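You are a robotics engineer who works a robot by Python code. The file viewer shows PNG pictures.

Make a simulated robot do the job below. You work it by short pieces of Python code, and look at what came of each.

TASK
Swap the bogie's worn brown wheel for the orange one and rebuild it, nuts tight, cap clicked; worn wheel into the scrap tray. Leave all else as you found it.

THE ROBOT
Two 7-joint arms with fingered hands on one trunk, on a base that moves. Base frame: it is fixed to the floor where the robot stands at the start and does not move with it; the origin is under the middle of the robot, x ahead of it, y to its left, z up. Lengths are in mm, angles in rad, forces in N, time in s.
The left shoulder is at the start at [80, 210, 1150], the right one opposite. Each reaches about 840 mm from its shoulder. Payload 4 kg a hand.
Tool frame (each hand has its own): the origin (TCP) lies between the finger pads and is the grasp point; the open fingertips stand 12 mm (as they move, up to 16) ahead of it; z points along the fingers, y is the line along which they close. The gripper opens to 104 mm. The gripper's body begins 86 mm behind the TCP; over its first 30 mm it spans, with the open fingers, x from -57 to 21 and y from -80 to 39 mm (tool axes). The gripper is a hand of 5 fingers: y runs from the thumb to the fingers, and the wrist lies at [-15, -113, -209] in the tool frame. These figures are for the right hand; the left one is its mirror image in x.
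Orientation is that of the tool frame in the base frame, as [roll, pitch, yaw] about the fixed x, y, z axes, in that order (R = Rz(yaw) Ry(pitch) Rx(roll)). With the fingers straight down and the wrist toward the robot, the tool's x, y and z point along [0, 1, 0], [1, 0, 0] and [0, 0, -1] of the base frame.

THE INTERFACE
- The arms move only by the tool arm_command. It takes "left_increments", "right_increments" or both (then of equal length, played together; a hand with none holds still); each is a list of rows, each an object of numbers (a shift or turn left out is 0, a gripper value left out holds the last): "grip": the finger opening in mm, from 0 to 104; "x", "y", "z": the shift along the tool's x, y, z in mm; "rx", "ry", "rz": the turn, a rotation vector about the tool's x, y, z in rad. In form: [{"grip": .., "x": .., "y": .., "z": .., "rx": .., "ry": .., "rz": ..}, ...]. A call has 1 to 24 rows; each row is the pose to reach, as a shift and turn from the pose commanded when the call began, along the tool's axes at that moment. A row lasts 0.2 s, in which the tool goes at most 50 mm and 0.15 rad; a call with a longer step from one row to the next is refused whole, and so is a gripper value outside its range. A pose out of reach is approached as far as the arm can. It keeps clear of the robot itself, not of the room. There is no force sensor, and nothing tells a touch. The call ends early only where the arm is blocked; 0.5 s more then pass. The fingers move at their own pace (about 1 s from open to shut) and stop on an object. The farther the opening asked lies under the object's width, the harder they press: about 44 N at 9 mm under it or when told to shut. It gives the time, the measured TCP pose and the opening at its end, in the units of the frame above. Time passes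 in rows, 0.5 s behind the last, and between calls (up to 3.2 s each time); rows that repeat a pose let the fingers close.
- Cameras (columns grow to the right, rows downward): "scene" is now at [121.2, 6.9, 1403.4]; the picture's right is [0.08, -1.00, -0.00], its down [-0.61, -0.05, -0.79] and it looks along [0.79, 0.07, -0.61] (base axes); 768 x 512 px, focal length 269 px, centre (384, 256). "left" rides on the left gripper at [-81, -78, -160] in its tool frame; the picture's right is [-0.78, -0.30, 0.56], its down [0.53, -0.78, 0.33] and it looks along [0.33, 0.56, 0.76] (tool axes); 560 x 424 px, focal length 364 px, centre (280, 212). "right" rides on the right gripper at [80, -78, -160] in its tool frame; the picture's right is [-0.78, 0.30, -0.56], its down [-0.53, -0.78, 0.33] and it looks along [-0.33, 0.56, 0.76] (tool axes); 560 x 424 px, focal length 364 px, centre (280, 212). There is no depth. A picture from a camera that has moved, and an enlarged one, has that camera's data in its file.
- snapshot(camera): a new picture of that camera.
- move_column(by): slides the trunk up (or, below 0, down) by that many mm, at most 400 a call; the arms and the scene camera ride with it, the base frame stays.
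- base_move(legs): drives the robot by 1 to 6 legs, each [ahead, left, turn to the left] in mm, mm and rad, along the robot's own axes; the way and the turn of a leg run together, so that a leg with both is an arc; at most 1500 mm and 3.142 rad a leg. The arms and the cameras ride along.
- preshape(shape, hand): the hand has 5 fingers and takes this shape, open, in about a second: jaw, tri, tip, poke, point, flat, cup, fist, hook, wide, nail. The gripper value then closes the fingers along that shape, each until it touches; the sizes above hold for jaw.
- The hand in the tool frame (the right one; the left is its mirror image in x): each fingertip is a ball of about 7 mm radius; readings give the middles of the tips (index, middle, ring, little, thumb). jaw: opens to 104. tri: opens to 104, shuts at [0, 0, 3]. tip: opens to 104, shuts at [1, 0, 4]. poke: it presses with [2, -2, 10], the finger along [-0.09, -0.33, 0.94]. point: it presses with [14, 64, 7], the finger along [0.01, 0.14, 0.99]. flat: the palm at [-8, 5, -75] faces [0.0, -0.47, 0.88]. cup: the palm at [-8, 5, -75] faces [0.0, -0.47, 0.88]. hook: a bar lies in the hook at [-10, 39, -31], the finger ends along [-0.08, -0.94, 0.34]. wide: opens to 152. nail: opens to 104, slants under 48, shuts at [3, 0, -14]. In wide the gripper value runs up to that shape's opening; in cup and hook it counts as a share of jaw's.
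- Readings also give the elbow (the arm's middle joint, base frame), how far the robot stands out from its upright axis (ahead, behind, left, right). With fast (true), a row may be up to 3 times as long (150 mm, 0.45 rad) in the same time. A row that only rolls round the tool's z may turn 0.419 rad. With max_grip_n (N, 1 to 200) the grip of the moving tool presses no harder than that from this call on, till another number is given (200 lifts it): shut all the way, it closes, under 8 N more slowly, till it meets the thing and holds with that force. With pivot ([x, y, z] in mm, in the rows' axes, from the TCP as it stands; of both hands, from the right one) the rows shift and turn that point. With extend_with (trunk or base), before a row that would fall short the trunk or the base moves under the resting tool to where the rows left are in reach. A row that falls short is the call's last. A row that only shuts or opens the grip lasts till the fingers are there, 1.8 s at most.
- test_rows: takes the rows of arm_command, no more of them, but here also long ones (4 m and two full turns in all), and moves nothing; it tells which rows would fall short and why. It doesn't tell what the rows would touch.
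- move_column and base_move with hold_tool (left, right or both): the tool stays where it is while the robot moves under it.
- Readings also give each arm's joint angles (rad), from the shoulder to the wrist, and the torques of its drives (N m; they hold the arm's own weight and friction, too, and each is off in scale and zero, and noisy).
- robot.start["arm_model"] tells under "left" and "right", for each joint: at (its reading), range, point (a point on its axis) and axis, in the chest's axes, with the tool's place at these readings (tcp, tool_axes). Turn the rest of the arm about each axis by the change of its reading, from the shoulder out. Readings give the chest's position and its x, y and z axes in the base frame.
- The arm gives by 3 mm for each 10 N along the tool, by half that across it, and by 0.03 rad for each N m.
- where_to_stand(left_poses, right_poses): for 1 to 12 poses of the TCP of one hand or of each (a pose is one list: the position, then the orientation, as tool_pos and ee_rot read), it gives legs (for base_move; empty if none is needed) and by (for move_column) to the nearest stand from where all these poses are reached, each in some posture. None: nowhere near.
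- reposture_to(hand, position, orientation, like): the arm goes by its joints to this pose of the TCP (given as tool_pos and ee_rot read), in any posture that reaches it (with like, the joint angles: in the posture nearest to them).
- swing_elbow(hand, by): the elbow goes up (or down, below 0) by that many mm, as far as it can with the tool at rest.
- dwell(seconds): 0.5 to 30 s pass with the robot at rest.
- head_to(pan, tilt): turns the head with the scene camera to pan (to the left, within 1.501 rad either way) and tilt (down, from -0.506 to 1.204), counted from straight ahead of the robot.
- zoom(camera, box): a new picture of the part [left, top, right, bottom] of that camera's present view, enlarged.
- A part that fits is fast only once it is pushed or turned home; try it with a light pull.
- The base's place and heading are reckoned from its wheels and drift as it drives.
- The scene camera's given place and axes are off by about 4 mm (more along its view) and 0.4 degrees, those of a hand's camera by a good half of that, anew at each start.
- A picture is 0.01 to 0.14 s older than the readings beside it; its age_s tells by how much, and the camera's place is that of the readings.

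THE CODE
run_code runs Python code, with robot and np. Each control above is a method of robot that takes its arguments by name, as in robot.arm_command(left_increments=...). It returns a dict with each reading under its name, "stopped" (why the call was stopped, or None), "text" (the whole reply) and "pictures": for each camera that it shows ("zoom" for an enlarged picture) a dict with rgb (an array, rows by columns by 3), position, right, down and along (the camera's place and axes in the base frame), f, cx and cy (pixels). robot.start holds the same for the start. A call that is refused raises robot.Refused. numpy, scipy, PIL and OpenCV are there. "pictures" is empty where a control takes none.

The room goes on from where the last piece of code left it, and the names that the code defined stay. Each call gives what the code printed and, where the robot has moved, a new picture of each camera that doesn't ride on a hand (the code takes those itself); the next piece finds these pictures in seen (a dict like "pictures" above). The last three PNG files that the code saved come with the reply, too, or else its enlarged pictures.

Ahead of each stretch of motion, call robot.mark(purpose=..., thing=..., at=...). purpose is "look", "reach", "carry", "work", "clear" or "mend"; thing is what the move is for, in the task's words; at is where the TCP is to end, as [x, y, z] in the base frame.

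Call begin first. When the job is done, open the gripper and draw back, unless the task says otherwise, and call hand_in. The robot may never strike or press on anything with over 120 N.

Request:
begin()

```text
The code runs in /workdir/runs/start0.
t: 0.0
left_tool_pos: [540.3, 201.4, 1079.3]
left_ee_rot: [-3.14, 0.001, 1.571]
left_gripper_width: 103.7
left_shape: jaw
left_fingertips: [[-5.9, 57.6, 2.3], [11.4, 58.5, 3.8], [28.2, 60.3, -0.5], [42.9, 57.1, -19.0], [0.6, -58.9, 1.9]]
left_joint angles: [0.45, 1.232, -0.55, 1.676, 0.618, -2.016, 0.443]
left_joint torques: [0.85, 14.19, 4.07, 2.98, -0.21, 0.96, -0.07]
left_elbow: [328.7, 340.6, 1031.2]
right_tool_pos: [489.0, -252.6, 1084.5]
right_ee_rot: [-3.141, 0.0, 1.57]
right_gripper_width: 103.7
right_shape: jaw
right_fingertips: [[6.0, 57.8, 2.8], [-10.8, 59.7, 3.4], [-27.2, 58.8, 0.4], [-43.1, 56.7, -18.4], [0.2, -58.6, 2.3]]
right_joint angles: [0.75, 1.281, -0.641, 1.84, 0.908, -2.014, 0.515]
right_joint torques: [0.11, 16.2, 3.36, 0.98, -0.63, 0.61, -0.09]
right_elbow: [280.7, -414.4, 1050.8]
trunk travel left (down, up): [-525.0, 315.0]
robot x, y, heading: [-0.5, 2.2, 0.001]
stands out: [617.0, 270.0, 411.0, 488.0]
chest position: [3.6, -0.1, 1148.9]
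chest axes: [[1.0, 0.0, -0.0029], [0.0, 1.0, 0.0002], [0.0029, -0.0002, 1.0]]
head pan, tilt: [0.084, 0.66]
at 0 s; pictures: scene
```

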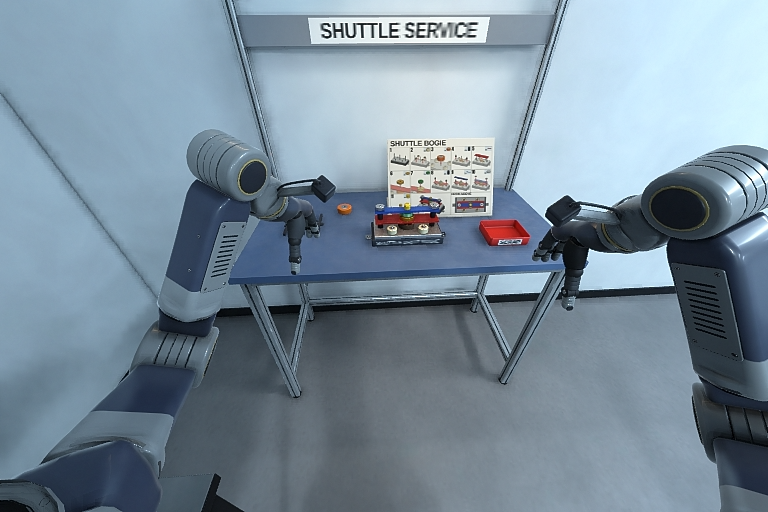

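```python
from PIL import Image
import json
def save(p,name,scale=1):
    im=Image.fromarray(np.asarray(p['rgb']).astype(np.uint8))
    if scale!=1: im=im.resize((int(im.width*scale),int(im.height*scale)),Image.LANCZOS)
    im.save(name)
r=robot.zoom(camera='scene',box=[380,130,508,222]); save(r['pictures']['zoom'],'a.png')
print(r['text'])
print({k:v for k,v in r['pictures']['zoom'].items() if k!='rgb'}, r['pictures']['zoom']['rgb'].shape)
r=robot.zoom(camera='scene',box=[350,180,478,265]); save(r['pictures']['zoom'],'b.png')
r=robot.zoom(camera='scene',box=[220,120,580,360]); save(r['pictures']['zoom'],'c.png')
print(robot.start.keys())
print(robot.start['arm_model'])
```

```text
5.56 times; it has an f, cx and cy of its own
{'position': array([ 121.2,    6.9, 1403.4]), 'right': array([ 8.280e-02, -9.966e-01, -5.000e-04]), 'down': array([-0.6126, -0.0505, -0.7888]), 'along': array([ 0.786 ,  0.0656, -0.6147]), 'f': 1497.4, 'cx': 50.1, 'cy': 701.2, 'age_s': 0.054} (512, 768, 3)
dict_keys(['stopped', 'text', 't', 'left_tool_pos', 'left_ee_rot', 'left_gripper_width', 'left_shape', 'left_fingertips', 'left_joint angles', 'left_joint torques', 'left_elbow', 'right_tool_pos', 'right_ee_rot', 'right_gripper_width', 'right_shape', 'right_fingertips', 'right_joint angles', 'right_joint torques', 'right_elbow', 'trunk travel left (down, up)', 'robot x, y, heading', 'stands out', 'chest position', 'chest axes', 'head pan, tilt', 'pictures', 'arm_model'])
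{'left': {'at': [0.45029, 1.23255, -0.54926, 1.67569, 0.61732, -2.01568, 0.44401], 'range': [[-1.8675, 1.8675], [-1.15192, 2.16421], [-2.56563, 2.56563], [0.03491, 2.56563], [-2.86234, 2.86234], [-2.00713, 2.00713], [-3.00197, 3.00197]], 'point': [[76.4, 210.3, 70.3], [76.7, 210.3, 0.3], [153.2, 247.2, -29.4], [322.1, 340.4, -114.7], [341.5, 295.7, -29.6], [420.6, 216.6, 141.0], [463.0, 216.6, 85.3]], 'axis': [[-0.0029, 0.0002, 1.0], [0.4352, -0.9003, 0.0015], [-0.8503, -0.4105, 0.3295], [0.2167, -0.8434, -0.4916], [-0.3881, 0.3876, -0.8361], [-0.3419, -0.9031, -0.26], [-0.6056, 0.0001, 0.7958]], 'slides': [False, False, False, False, False, False, False], 'tcp': [535.1, 201.6, -67.7], 'tool_axes': [[0.0, 1.0, -0.0002], [1.0, 0.0, 0.0047], [0.0047, -0.0002, -1.0]]}, 'right': {'at': [0.75136, 1.28125, -0.63984, 1.84045, 0.9074, -2.01498, 0.51452], 'range': [[-1.8675, 1.8675], [-1.15192, 2.16421], [-2.56563, 2.56563], [0.03491, 2.56563], [-2.86234, 2.86234], [-2.00713, 2.00713], [-3.00197, 3.00197]], 'point': [[76.4, -209.7, 70.4], [76.7, -209.7, 0.4], [139.8, -268.6, -25.1], [275.6, -411.6, -100.0], [294.1, -357.8, -20.2], [368.6, -267.2, 146.7], [411.0, -267.2, 91.0]], 'axis': [[0.0029, -0.0002, -1.0], [-0.6826, -0.7308, -0.0018], [0.7012, -0.6542, -0.2834], [-0.4246, -0.7025, 0.5712], [0.3653, 0.4443, 0.818], [0.3913, -0.8706, 0.2982], [0.6057, -0.0003, -0.7957]], 'slides': [False, False, False, False, False, False, False], 'tcp': [483.1, -252.2, -62.0], 'tool_axes': [[0.0004, 1.0, 0.0], [1.0, -0.0004, 0.0049], [0.0049, 0.0, -1.0]]}}
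at 0 s; pictures: a.png, b.png, c.png
```

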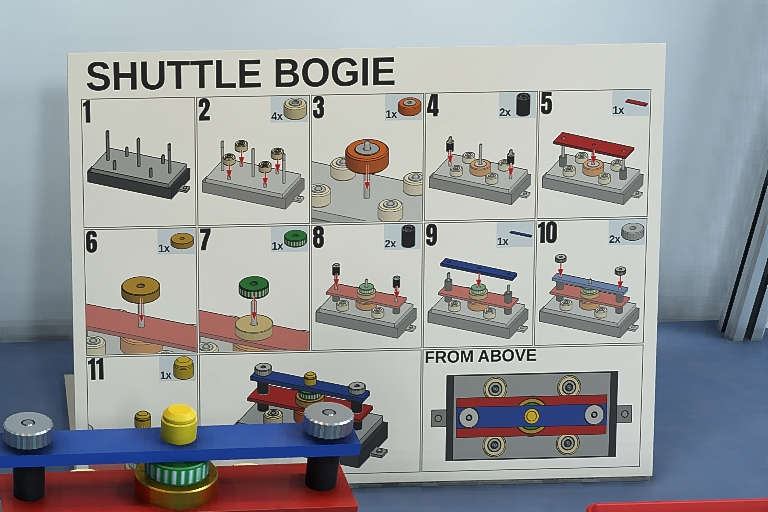

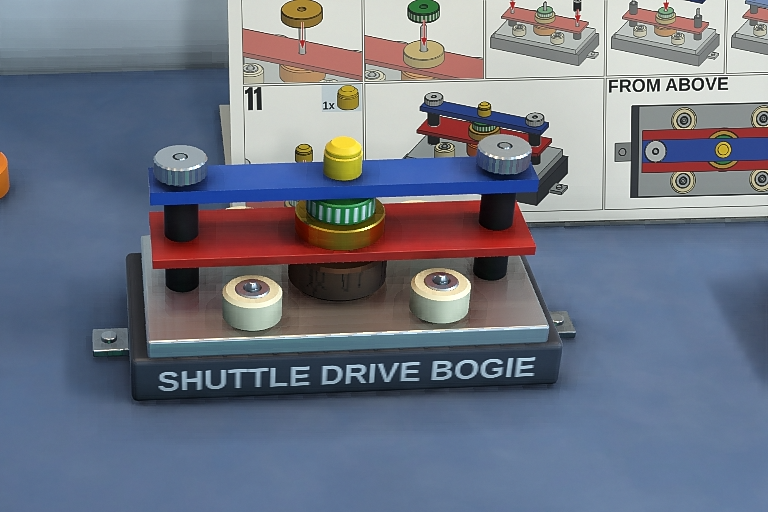

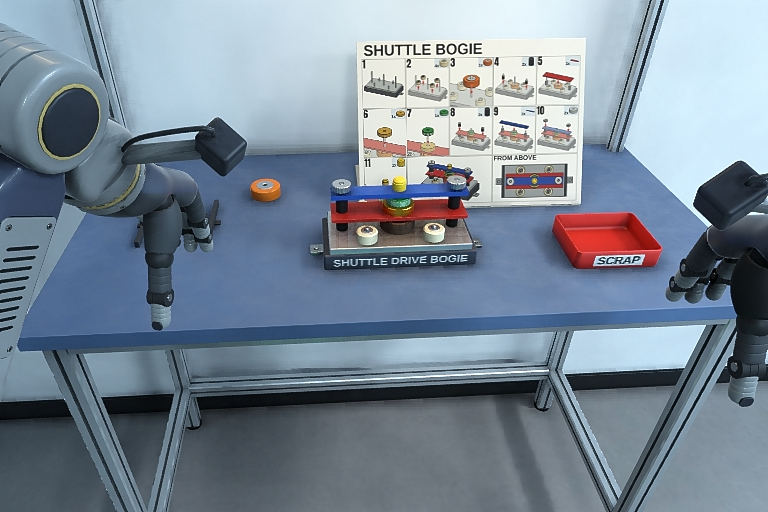

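```python
r=robot.zoom(camera='scene',box=[260,180,388,265]); save(r['pictures']['zoom'],'a.png')
r=robot.snapshot(camera='left'); save(r['pictures']['left'],'b.png',2); print({k:v for k,v in r['pictures']['left'].items() if k!='rgb'})
r=robot.snapshot(camera='right'); save(r['pictures']['right'],'c.png',2); print({k:v for k,v in r['pictures']['right'].items() if k!='rgb'})
```

```text
{'position': array([ 463.5,  121.1, 1239.5]), 'right': array([-0.2971, -0.7755, -0.5571]), 'down': array([-0.7775,  0.5352, -0.3303]), 'along': array([ 0.5543,  0.335 , -0.762 ]), 'f': 364.0, 'cx': 280.0, 'cy': 212.0, 'age_s': 0.047}
{'position': array([ 411.3, -172.8, 1244.1]), 'right': array([ 0.2959, -0.7771,  0.5556]), 'down': array([-0.7763, -0.5345, -0.3341]), 'along': array([ 0.5566, -0.3324, -0.7614]), 'f': 364.0, 'cx': 280.0, 'cy': 212.0, 'age_s': 0.03}
at 0 s; pictures: a.png, b.png, c.png
```

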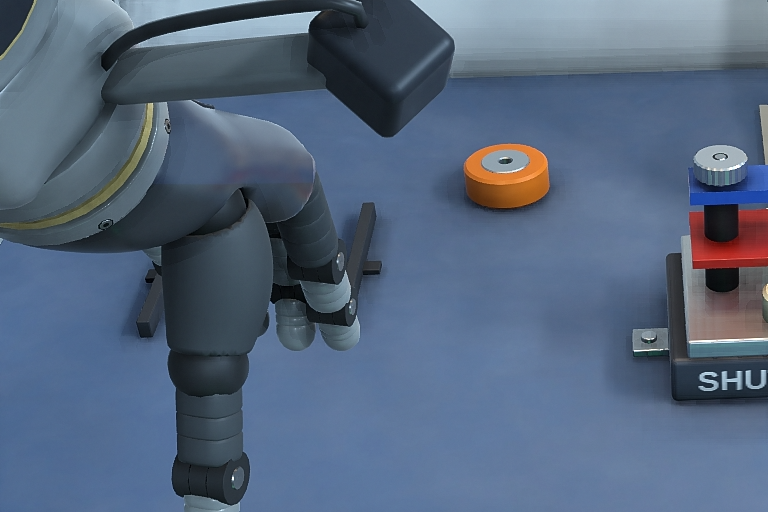

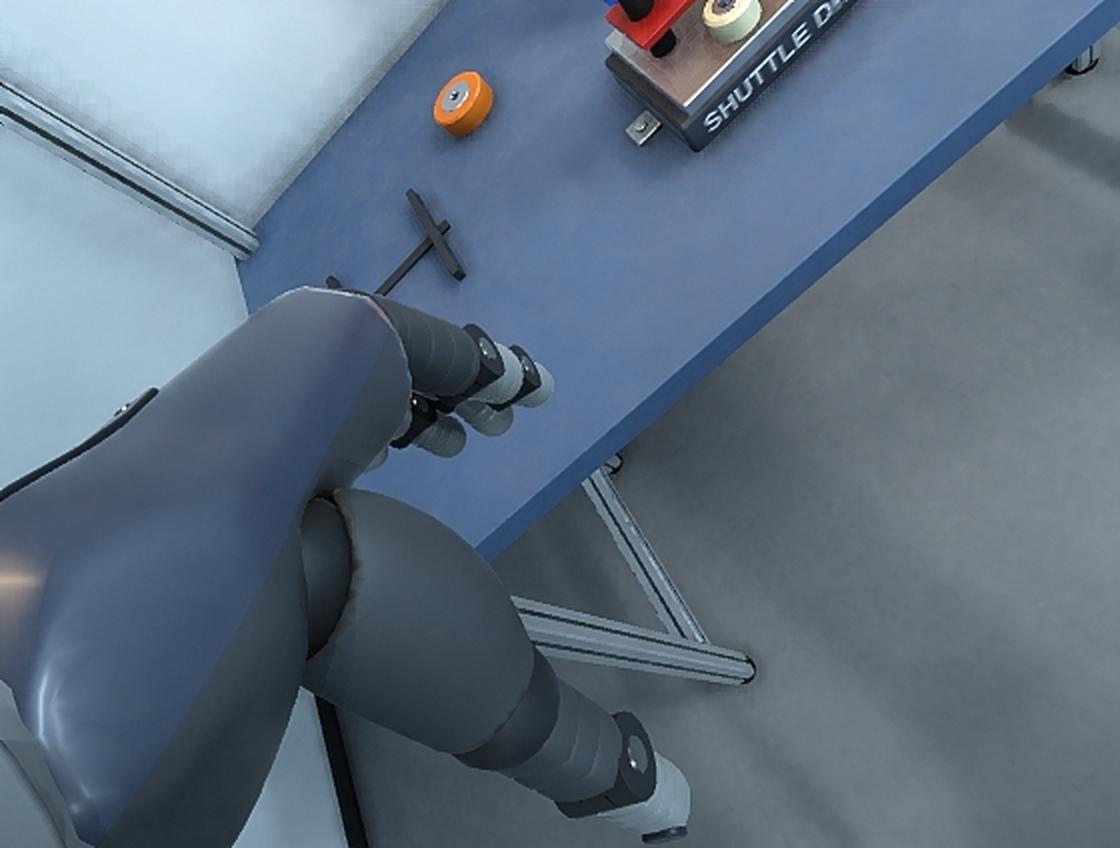

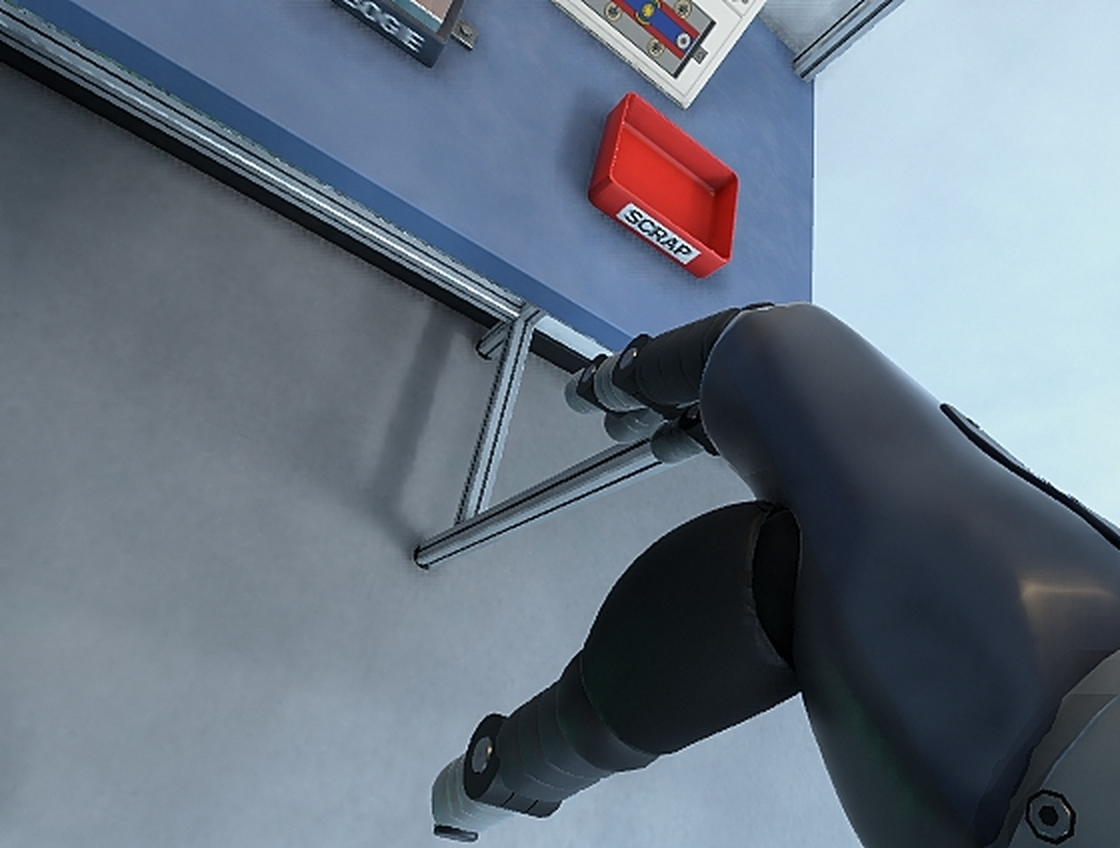

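```python
def ray(p,u,v):
    d=np.array(p['along'])+np.array(p['right'])*(u-p['cx'])/p['f']+np.array(p['down'])*(v-p['cy'])/p['f']
    return np.array(p['position'],float), d/np.linalg.norm(d)
def tri(*rays):
    A=np.zeros((3,3));b=np.zeros(3)
    for o,d in rays:
        M=np.eye(3)-np.outer(d,d);A+=M;b+=M@o
    x=np.linalg.solve(A,b)
    return x.round(1),[round(float(np.linalg.norm(np.cross(x-o,d))),1) for o,d in rays]
def onz(p,u,v,z):
    o,d=ray(p,u,v);return (o+d*(z-o[2])/d[2]).round(1)
def proj(p,X):
    X=np.array(X,float)-p['position'];z=X@p['along']
    return np.array([p['cx']+p['f']*(X@p['right'])/z,p['cy']+p['f']*(X@p['down'])/z])
def Z(cam,box,name=None):
    p=robot.zoom(camera=cam,box=[float(b) for b in box])['pictures']['zoom']
    if name: save(p,name)
    return p
def S(cam,name=None,scale=1):
    p=robot.snapshot(camera=cam)['pictures'][cam]
    if name: save(p,name,scale)
    return p
sA=Z('scene',[260,180,388,265]); sB=Z('scene',[350,180,478,265]); sC=Z('scene',[220,120,580,360])
L0=S('left');R0=S('right')
print('orange hub',tri(ray(sA,506,161),ray(L0,454/2,97/2)))
print('left bolt',tri(ray(sA,649,337),ray(L0,643/2,127/2)))
print('right bolt',tri(ray(sB,559,318),ray(R0,465/2,32/2)))
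print('rack far tip',tri(ray(sA,368,204),ray(L0,411/2,190/2)))
print('FL roller',tri(ray(sB,253,286),ray(L0,722/2,6/2)))
print('tray corner',tri(ray(sC,661,249),ray(R0,733/2,262/2)))
lz=Z('left',[190,0,400,160],'a.png')
Z('scene',[385,140,450,185],'b.png');Z('scene',[435,140,500,185],'c.png')
```

```text
orange hub (array([1209.8,  282. ,  822.9]), [3.6, 3.6])
left bolt (array([934. , 134.9, 854.2]), [2.9, 2.9])
right bolt (array([ 955.4, -139.2,  867.6]), [3.0, 3.0])
rack far tip (array([995.5, 317.8, 906.1]), [1.2, 1.2])
FL roller (array([930.6,  47.3, 895.7]), [3.8, 3.8])
tray corner (array([ 923.4, -426.4,  890. ]), [1.5, 1.5])
at 0 s; pictures: a.png, b.png, c.png
```

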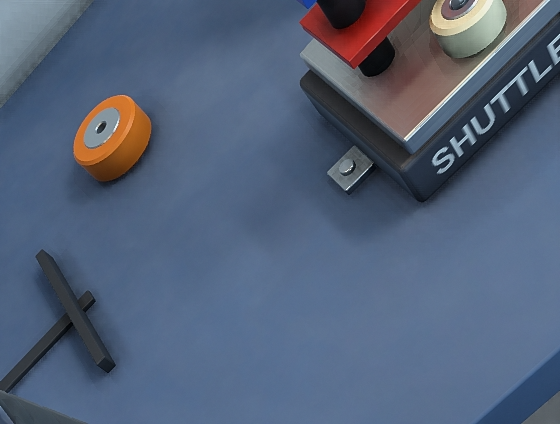

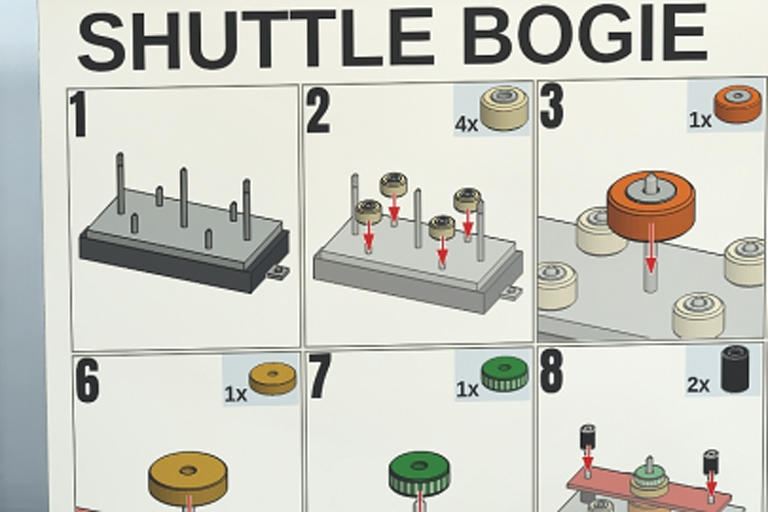

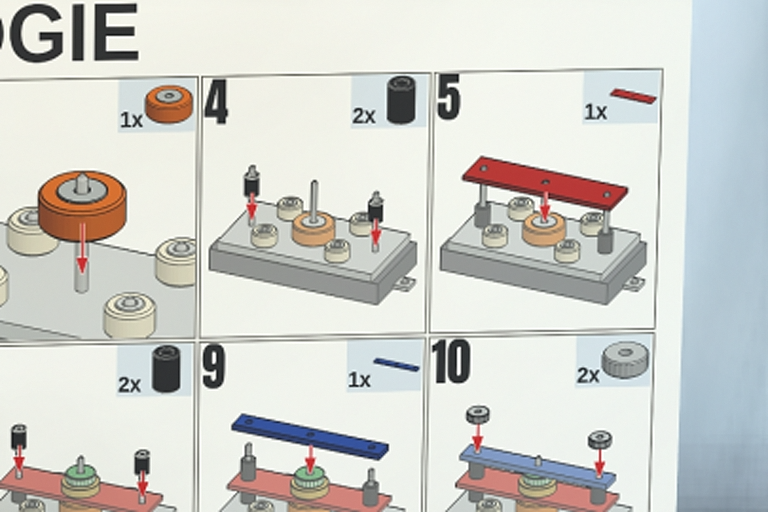

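```python
s0=S('scene')
zl=Z('scene',[220,260,430,400],'a.png'); zr=Z('scene',[400,250,610,390],'b.png')
print(onz(s0,297,396,0),onz(s0,503,383,0),onz(s0,311,320,0),onz(s0,474,311,0))
for z in (850,865,880):
    print(z,'FL corner',onz(sC,19,340,z),'front edge',onz(sC,400,320,z),onz(sC,700,307,z),'back',onz(sC,300,153,z),onz(sC,626,147,z),'bogie',onz(sB,134,401,z),onz(sB,558,383,z),'orange',onz(sA,506,192,z),'sheet',onz(sC,580,205,z))
```

```text
[724.4 501.9   0. ] [ 879.6 -560.2    0. ] [1202.1  573.6   -0. ] [1366.2 -495.9    0. ]
850 FL corner [676.2 522.  850. ] front edge [763.6 -13.4 850. ] [ 830.9 -464.6  850. ] back [1322.3  220.2  850. ] [1415.8 -523.9  850. ] bogie [878.4 111.1 850. ] [ 917.1 -137.1  850. ] orange [1118.6  258.8  850. ] sheet [1132.5 -355.9  850. ]
865 FL corner [661.2 508.  865. ] front edge [746.2 -12.8 865. ] [ 811.6 -451.8  865. ] back [1289.7  214.4  865. ] [1380.7 -509.5  865. ] bogie [857.9 108.3 865. ] [ 895.5 -133.2  865. ] orange [1091.5  251.9  865. ] sheet [1105.1 -346.   865. ]
880 FL corner [646.2 494.1 880. ] front edge [728.8 -12.3 880. ] [ 792.4 -439.   880. ] back [1257.2  208.6  880. ] [1345.6 -495.1  880. ] bogie [837.4 105.4 880. ] [ 874.  -129.3  880. ] orange [1064.5  245.1  880. ] sheet [1077.7 -336.2  880. ]
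at 0 s; pictures: a.png, b.png
```

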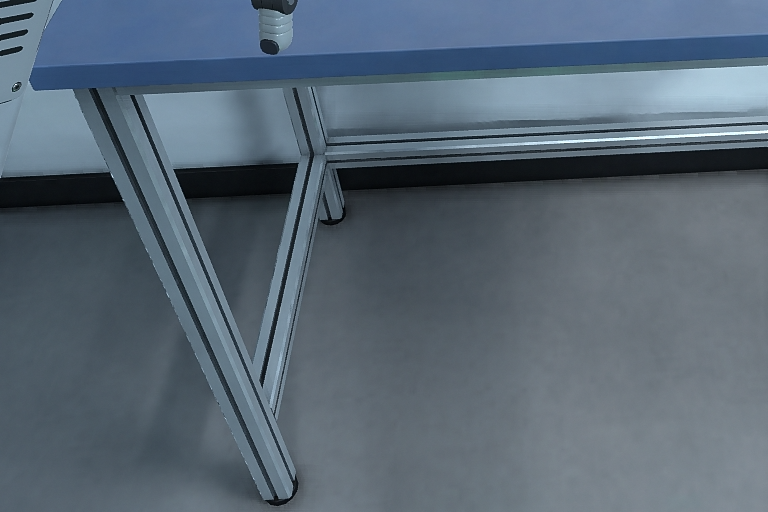

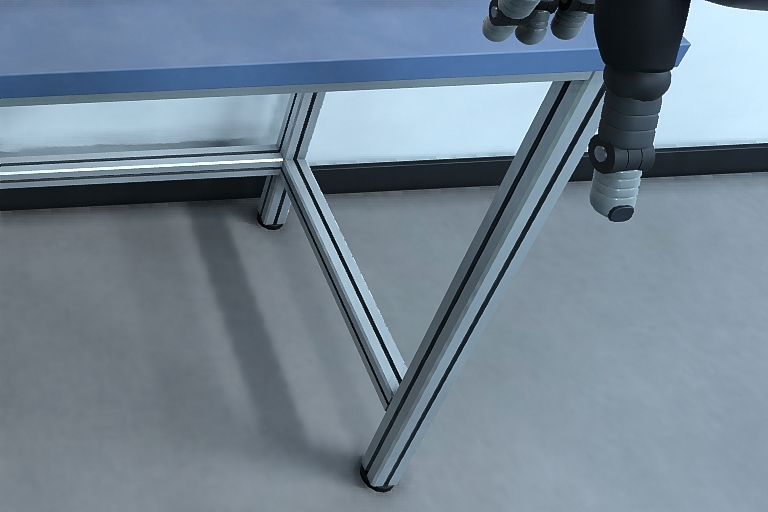

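```python
for z in (820,835,850,865):
    a,b=onz(sC,19,340,z),onz(sC,700,307,z)
    t=(a-b)[:2]/np.linalg.norm((a-b)[:2]); n=np.array([t[1],-t[0]])
    print(z,np.arctan2(n[1],n[0]).round(3),(a[:2]@n).round(1),[ (onz(L0,u/2,v/2,z)[:2]@n).round(1) for u,v in [(476,548),(1110,2)]],[ (onz(R0,u/2,v/2,z)[:2]@n).round(1) for u,v in [(45,0),(630,338)]])
Z('left',[380,0,560,136],'a.png');Z('right',[0,0,180,136],'b.png')
import inspect
print([m for m in dir(robot) if not m.startswith('_')])
```

```text
820 0.156 783.0 [np.float64(771.9), np.float64(766.2)] [np.float64(764.7), np.float64(769.9)]
835 0.155 765.9 [np.float64(761.2), np.float64(755.9)] [np.float64(751.1), np.float64(756.1)]
850 0.156 748.9 [np.float64(750.7), np.float64(745.4)] [np.float64(737.4), np.float64(742.3)]
865 0.155 731.9 [np.float64(740.2), np.float64(735.1)] [np.float64(723.8), np.float64(728.6)]
['Refused', 'start']
at 0 s; pictures: a.png, b.png
```

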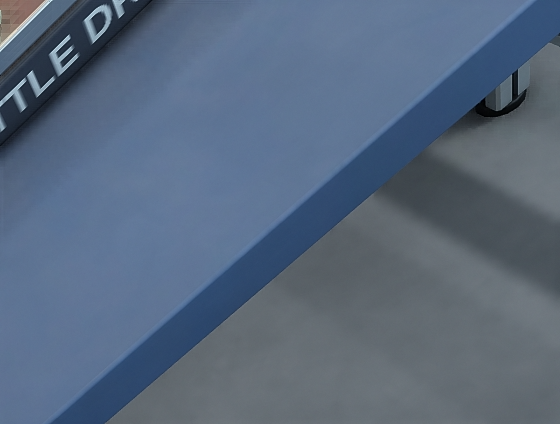

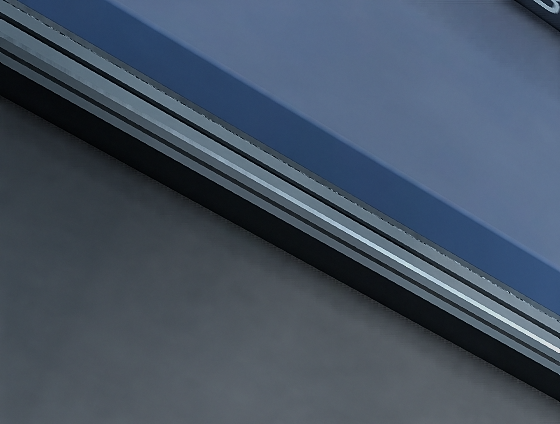

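```python
from scipy.spatial.transform import Rotation as Rot
from scipy.optimize import least_squares
AM=robot.start['arm_model']
def fk(h,q,pts=False):
    m=AM[h];R=np.eye(3);t=np.zeros(3);P=[]
    for i in range(7):
        p=np.array(m['point'][i]);a=np.array(m['axis'][i]);a=a/np.linalg.norm(a)
        P.append(R@p+t)
        Ri=Rot.from_rotvec(a*(q[i]-m['at'][i])).as_matrix()
        t=t+R@(p-Ri@p);R=R@Ri
    T=R@np.array(m['tcp'])+t;Rt=R@np.array(m['tool_axes']).T
    return (T,Rt,P) if pts else (T,Rt)
def Rdown(yaw):  # yaw: heading of tool y
    return Rot.from_euler('xyz',[np.pi,0,np.pi/2+yaw]).as_matrix()
def ik(h,T,R,q0):
    rg=np.array(AM[h]['range'])
    def f(q):
        t,r=fk(h,q)
        return np.r_[(t-T),300*Rot.from_matrix(r@R.T).as_rotvec(),0.5*(q-q0)]
    s=least_squares(f,np.clip(q0,rg[:,0]+.031,rg[:,1]-.031),bounds=(rg[:,0]+.03,rg[:,1]-.03),max_nfev=40)
    return s.x,np.linalg.norm(s.fun[:6])
for d in (480,560):
  for dz in (-200,-300,-400):
    for y in (-100,0):
        T=np.array([d,y,dz]);q0,e0=ik('right',T,Rdown(0),np.array(AM['right']['at']))
        res=[]
        for sg in (1,-1):
            q=q0;last=0
            for k in range(1,16):
                q,e=ik('right',T,Rdown(sg*k*0.2),q)
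                if e>3:break
                last=sg*k*0.2
            res.append(round(last,1))
        print(d,dz,y,round(e0,1),q0.round(2),res)
```

```text
480 -200 -100 0.0 [ 0.48  0.97 -1.05  1.94  0.49 -1.85  0.87] [3.0, -2.2]
480 -200 0 0.0 [ 0.16  1.09 -1.09  1.77  0.46 -1.86  1.09] [3.0, -2.2]
480 -300 -100 0.0 [ 0.51  0.55 -1.05  1.89  0.12 -1.62  0.65] [3.0, -3.0]
480 -300 0 0.0 [ 0.25  0.86 -1.27  1.72  0.26 -1.64  1.11] [3.0, -2.0]
480 -400 -100 0.0 [ 0.69  0.33 -1.22  1.73 -0.04 -1.29  0.6 ] [3.0, -3.0]
480 -400 0 0.0 [ 0.3   0.62 -1.33  1.56  0.04 -1.39  1.08] [3.0, -2.4]
560 -200 -100 0.0 [ 0.41  1.08 -1.01  1.63  0.54 -1.66  0.77] [2.6, -2.2]
560 -200 0 0.0 [ 0.14  1.17 -1.05  1.47  0.5  -1.67  0.96] [2.4, -1.8]
560 -300 -100 0.0 [ 0.47  0.84 -1.11  1.59  0.34 -1.45  0.74] [2.6, -2.4]
560 -300 0 0.0 [ 0.16  0.93 -1.11  1.43  0.31 -1.48  0.96] [2.4, -1.8]
560 -400 -100 0.0 [ 0.5   0.65 -1.19  1.43  0.19 -1.19  0.74] [2.2, -2.0]
560 -400 0 0.0 [ 0.16  0.77 -1.17  1.27  0.17 -1.24  0.99] [2.0, -1.4]
at 0 s; pictures: none, as the robot has not moved
```

```python
robot.mark(purpose='reach',thing='bogie',at=[970,-255,1085])
th=0.154; D=np.array([448.5,-85.0]); c,s=np.cos(th/2),np.sin(th/2)
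a,l=c*D[0]+s*D[1],-s*D[0]+c*D[1]
r=robot.base_move(legs=[[float(a),float(l),th]]); print(r['text']); last=r
```

```text
t: 3.2
left_tool_pos: [943.6, 202.1, 1080.7]
left_ee_rot: [3.141, -0.002, 1.732]
left_gripper_width: 103.7
left_shape: jaw
left_fingertips: [[-5.9, 57.6, 2.3], [11.4, 58.5, 3.8], [28.2, 60.3, -0.5], [42.9, 57.1, -19.0], [0.6, -58.9, 1.9]]
left_joint angles: [0.45, 1.234, -0.548, 1.677, 0.618, -2.018, 0.445]
left_joint torques: [0.3, 13.75, 3.72, 2.9, -0.32, 1.0, -0.14]
left_elbow: [709.9, 305.5, 1037.0]
right_tool_pos: [964.3, -254.9, 1086.8]
right_ee_rot: [3.139, 0.0, 1.729]
right_gripper_width: 103.7
right_shape: jaw
right_fingertips: [[6.0, 57.8, 2.8], [-10.8, 59.7, 3.4], [-27.2, 58.8, 0.4], [-43.1, 56.7, -18.4], [0.2, -58.6, 2.3]]
right_joint angles: [0.752, 1.283, -0.639, 1.843, 0.909, -2.018, 0.517]
right_joint torques: [-0.66, 15.13, 2.97, 0.54, -0.85, 0.65, -0.15]
right_elbow: [779.7, -444.3, 1050.5]
trunk travel left (down, up): [-525.0, 315.0]
robot x, y, heading: [441.2, -85.7, 0.159]
stands out: [615.0, 270.0, 411.0, 488.0]
chest position: [443.9, -83.4, 1150.1]
chest axes: [[0.9873, 0.1589, -0.0014], [-0.1589, 0.9873, 0.0], [0.0014, 0.0002, 1.0]]
head pan, tilt: [0.084, 0.66]
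at 3 s; pictures: scene
```

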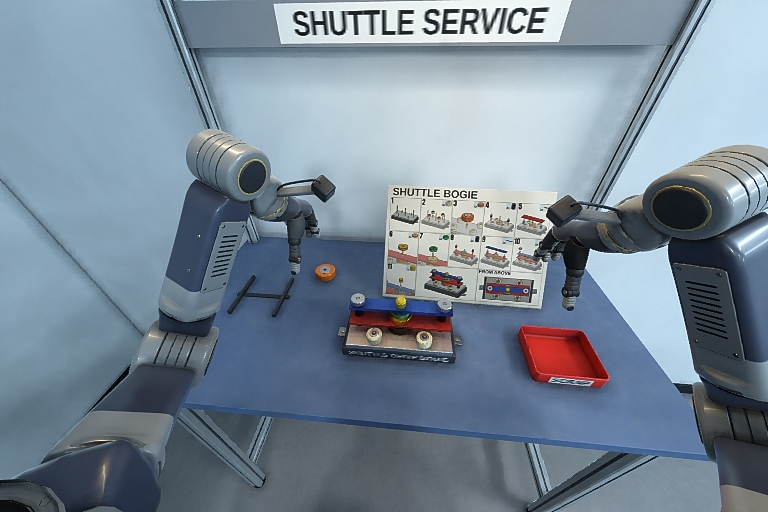

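```python
s1=S('scene')
s1b=Z('scene',[336,283,464,368],'a.png')
s1s=Z('scene',[375,180,565,310],'b.png')
s1r=Z('scene',[220,245,348,330],'c.png')
print({k:v for k,v in s1b.items() if k!='rgb'})
```

```text
{'position': array([ 559.2,  -56.9, 1403.6]), 'right': array([ 2.401e-01, -9.707e-01, -1.000e-04]), 'down': array([-0.5956, -0.1472, -0.7897]), 'along': array([ 0.7666,  0.1897, -0.6135]), 'f': 1614.4, 'cx': 288.0, 'cy': -161.0, 'age_s': 0.032}
at 3 s; pictures: a.png, b.png, c.png
```

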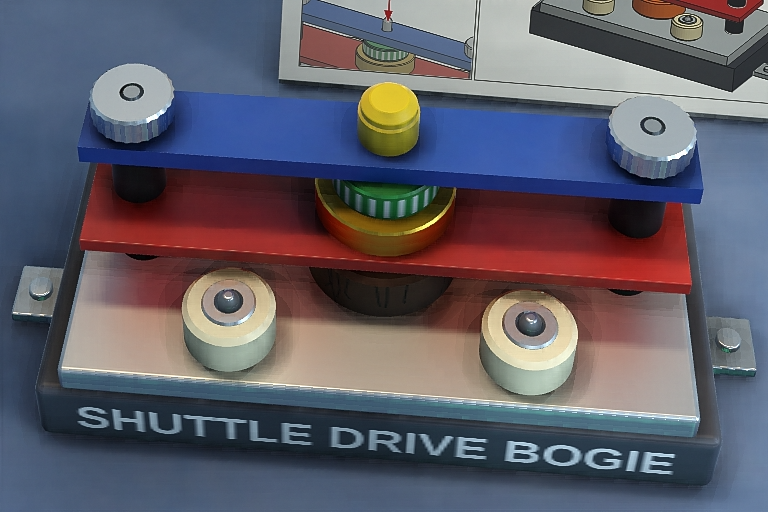

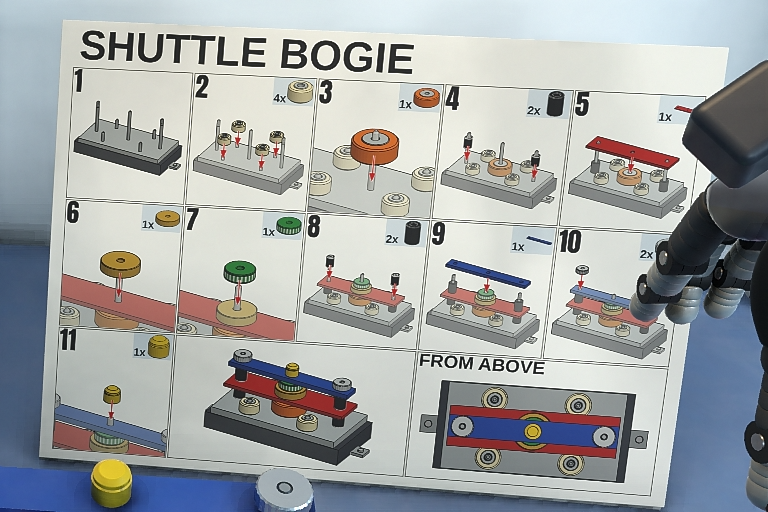

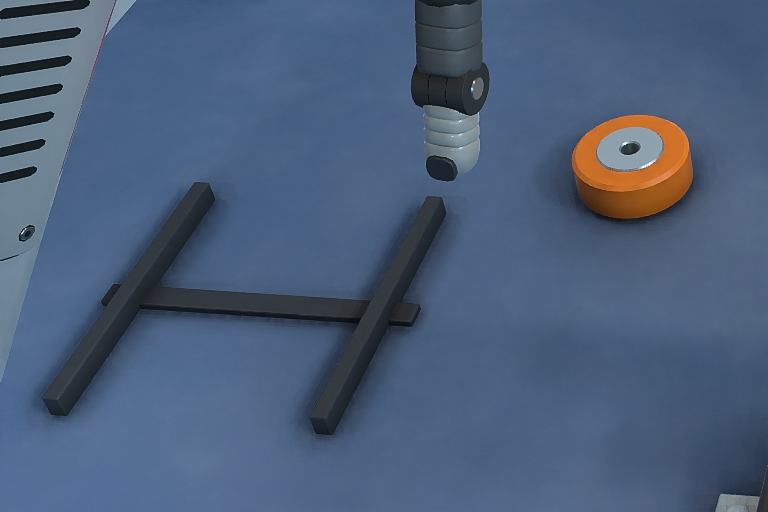

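```python
L1=S('left','a.png',2);R1=S('right','b.png',2)
Z('scene',[380,255,480,310],'c.png')
```

```text
at 3 s; pictures: a.png, b.png, c.png
```

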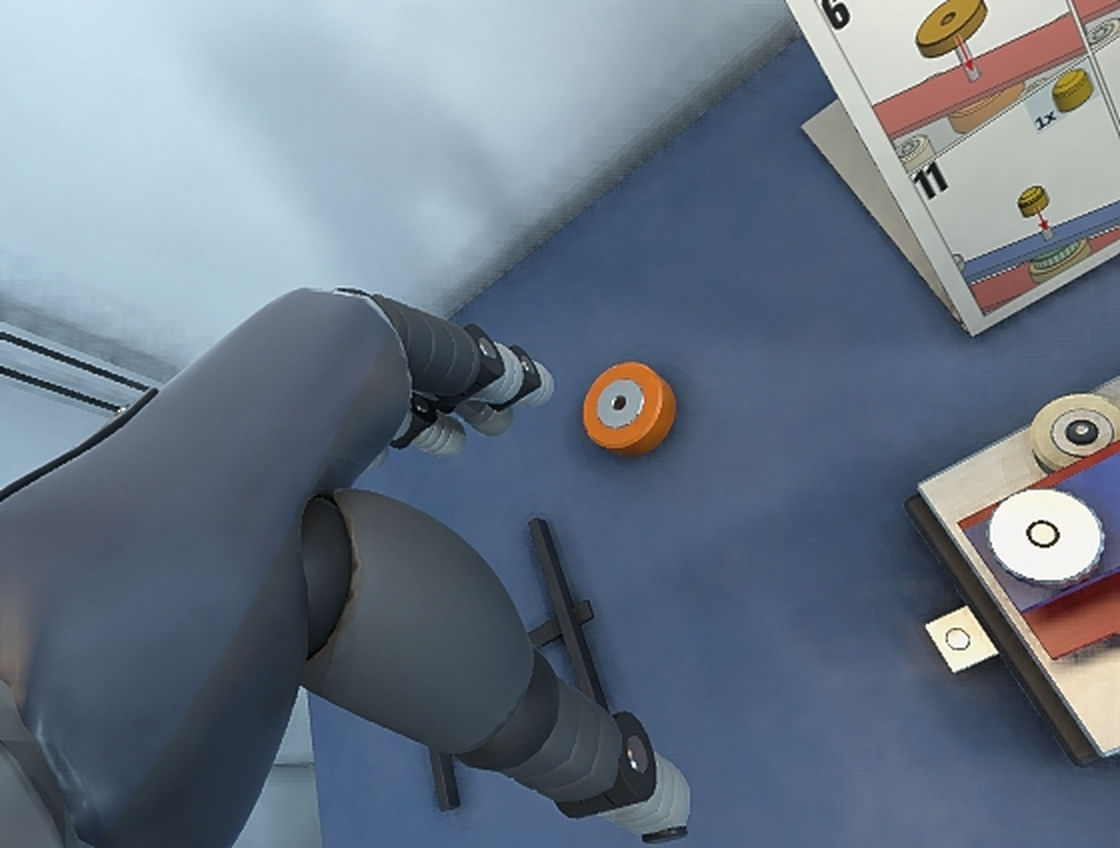

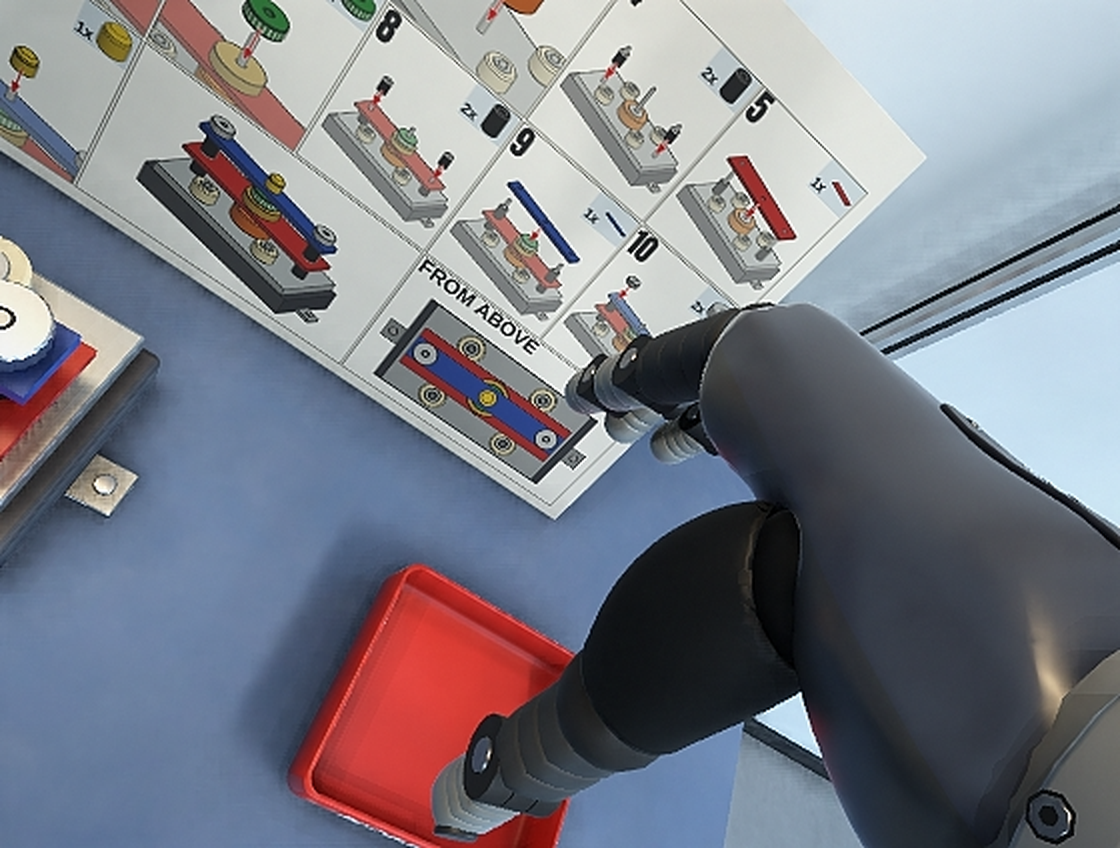

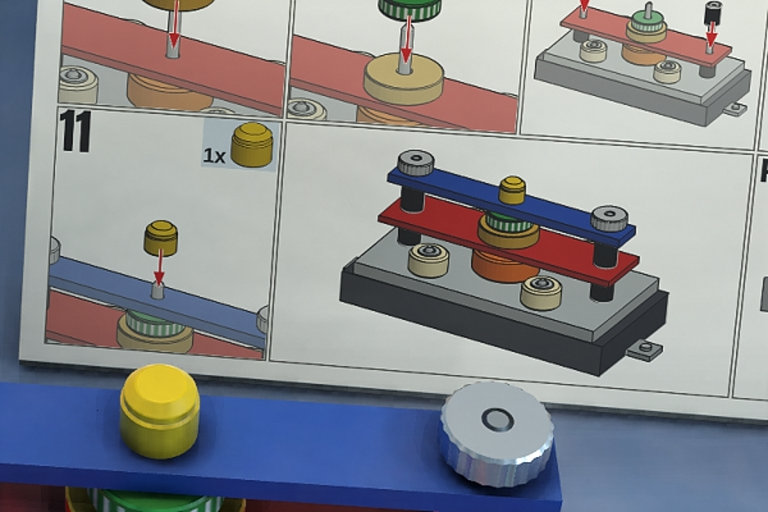

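```python
L1a=Z('left',[440,210,560,350],'a.png');R1a=Z('right',[0,120,120,270],'b.png');L1b=Z('left',[240,165,380,330],'c.png')
```

```text
at 3 s; pictures: a.png, b.png, c.png
```

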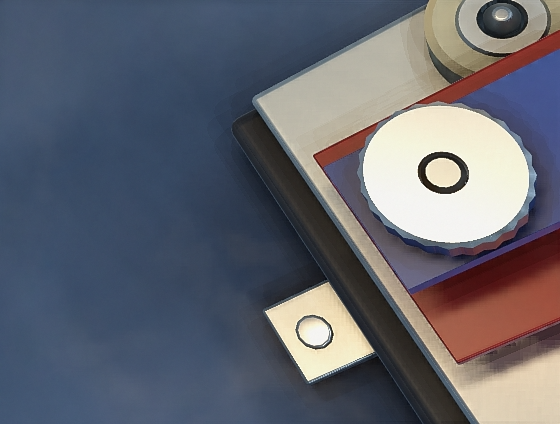

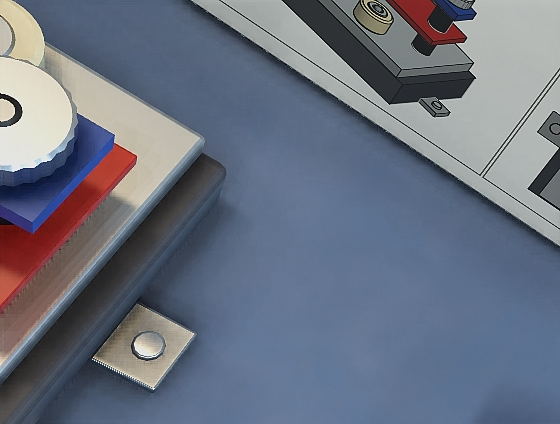

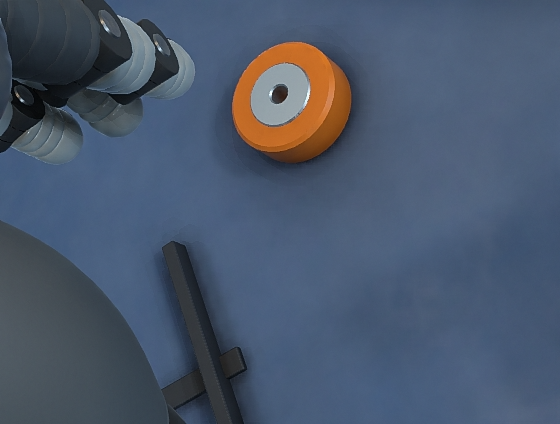

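```python
TH=0.159
O=np.array([441.2,-85.7,0]); RW=Rot.from_euler('z',TH).as_matrix()
def w(X): return (RW.T@(np.array(X,float)-O)).round(1)
def b(X): return RW@np.array(X,float)+O
def T(n,*rs):
    x,e=tri(*rs); print(n,w(x),e); return x
T('L nut',ray(s1b,131.5,91),ray(L1a,443.5,172.5))
T('R nut',ray(s1b,653,126),ray(R1a,3,109))
T('L bolt',ray(s1b,40,285),ray(L1a,315,332))
T('R bolt',ray(s1b,729,337),ray(R1a,149,345))
T('orange',ray(s1r,630,148),ray(L1b,279.5,93.5))
T('rack far R',ray(s1r,435,197),ray(L1b,168,244))
T('rack near L',ray(s1r,53,400),ray(L1,445/2,808/2))
T('blue FL top',ray(s1b,79,148),ray(L1a,406,291))
T('red FL top',ray(s1b,80,240),ray(L1a,458,361))
T('blue FR top',ray(s1b,702,189),ray(R1a,33,221))
T('sheet BL',ray(s1s,39,456),ray(L1,975/2,334/2))
T('sheet BR',ray(s1s,663,505),ray(R1,555/2,519/2))
T('sheet TR',ray(s1s,728,47),ray(R1,927/2,158/2))
T('L tab FL',ray(s1b,12,312),ray(L1a,310,382))
T('R tab FR',ray(s1b,756,369),ray(R1a,153,388))
for z in (865,):
    print([w(onz(s1,u,v,z)) for u,v in [(186,403),(710,455),(250,238)]])
    print('tray',[w(onz(s1,u,v,z+35)) for u,v in [(519,326),(583,331),(609,379),(533,374)]])
```

```text
L nut [517.5 101.1 975.2] [1.7, 1.7]
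R nut [518.3 -86.8 973.3] [0.6, 0.6]
L bolt [516.9 145.7 859. ] [1.8, 1.8]
R bolt [ 516.8 -131.9  857.3] [0.2, 0.2]
orange [713.4 238.6 879.3] [2.4, 2.4]
rack far R [680.8 327.7 870.1] [1.9, 1.9]
rack near L [546.5 448.3 866. ] [1.8, 1.8]
blue FL top [502.8 119.3 959.8] [2.2, 2.2]
red FL top [489.9 118.8 924.5] [1.7, 1.7]
blue FR top [ 502.9 -104.1  959.6] [0.6, 0.6]
sheet BL [643.   59.4 854.7] [1.6, 1.6]
sheet BR [ 624.  -356.9  866.1] [1.3, 1.3]
sheet TR [ 862.4 -411.9 1083.1] [2.1, 2.1]
L tab FL [505.6 154.9 855.7] [1.6, 1.6]
R tab FR [ 505.7 -140.9  854. ] [0.3, 0.3]
[array([323. , 407.3, 865. ]), array([ 317.1, -520.5,  865. ]), array([876.5, 553.1, 865. ])]
tray [array([ 532.9, -265.2,  900. ]), array([ 530.8, -404.1,  900. ]), array([ 419.3, -398.8,  900. ]), array([ 417.5, -256.8,  900. ])]
at 3 s; pictures: none, as the robot has not moved
```

```python
robot.mark(purpose='reach',thing='cap',at=[float(v) for v in b([518,7,1030])])
r=robot.move_column(by=90)
r=robot.preshape(shape='tri',hand='right'); print(r['text']); last=r
R2=S('right','a.png',2)
```

```text
t: 5.8
left_tool_pos: [945.1, 201.0, 1170.7]
left_ee_rot: [-3.14, -0.002, 1.73]
left_gripper_width: 103.7
left_shape: jaw
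left_fingertips: [[-5.9, 57.6, 2.3], [11.4, 58.5, 3.8], [28.2, 60.3, -0.5], [42.9, 57.1, -19.0], [0.6, -58.9, 1.9]]
left_joint angles: [0.449, 1.234, -0.548, 1.676, 0.618, -2.019, 0.445]
left_joint torques: [0.99, 14.33, 3.48, 2.67, -0.19, 0.9, -0.1]
left_elbow: [709.2, 306.2, 1125.1]
right_tool_pos: [965.9, -255.3, 1174.7]
right_ee_rot: [3.141, 0.0, 1.729]
right_gripper_width: 101.9
right_shape: tri
right_fingertips: [[8.6, 58.1, 3.4], [-8.6, 58.5, 3.9], [-25.2, -6.9, -49.3], [-36.9, -8.6, -56.5], [0.2, -58.6, 2.3]]
right_joint angles: [0.752, 1.283, -0.642, 1.841, 0.909, -2.016, 0.517]
right_joint torques: [0.04, 16.44, 3.34, 0.77, -0.68, 0.55, -0.07]
right_elbow: [783.5, -446.6, 1136.1]
trunk travel left (down, up): [-615.0, 225.0]
robot x, y, heading: [441.4, -85.7, 0.159]
stands out: [617.0, 270.0, 410.0, 488.0]
chest position: [446.3, -82.9, 1241.0]
chest axes: [[0.9873, 0.1588, -0.0029], [-0.1588, 0.9873, 0.0002], [0.0029, 0.0002, 1.0]]
head pan, tilt: [0.084, 0.66]
at 6 s; pictures: scene, a.png
```

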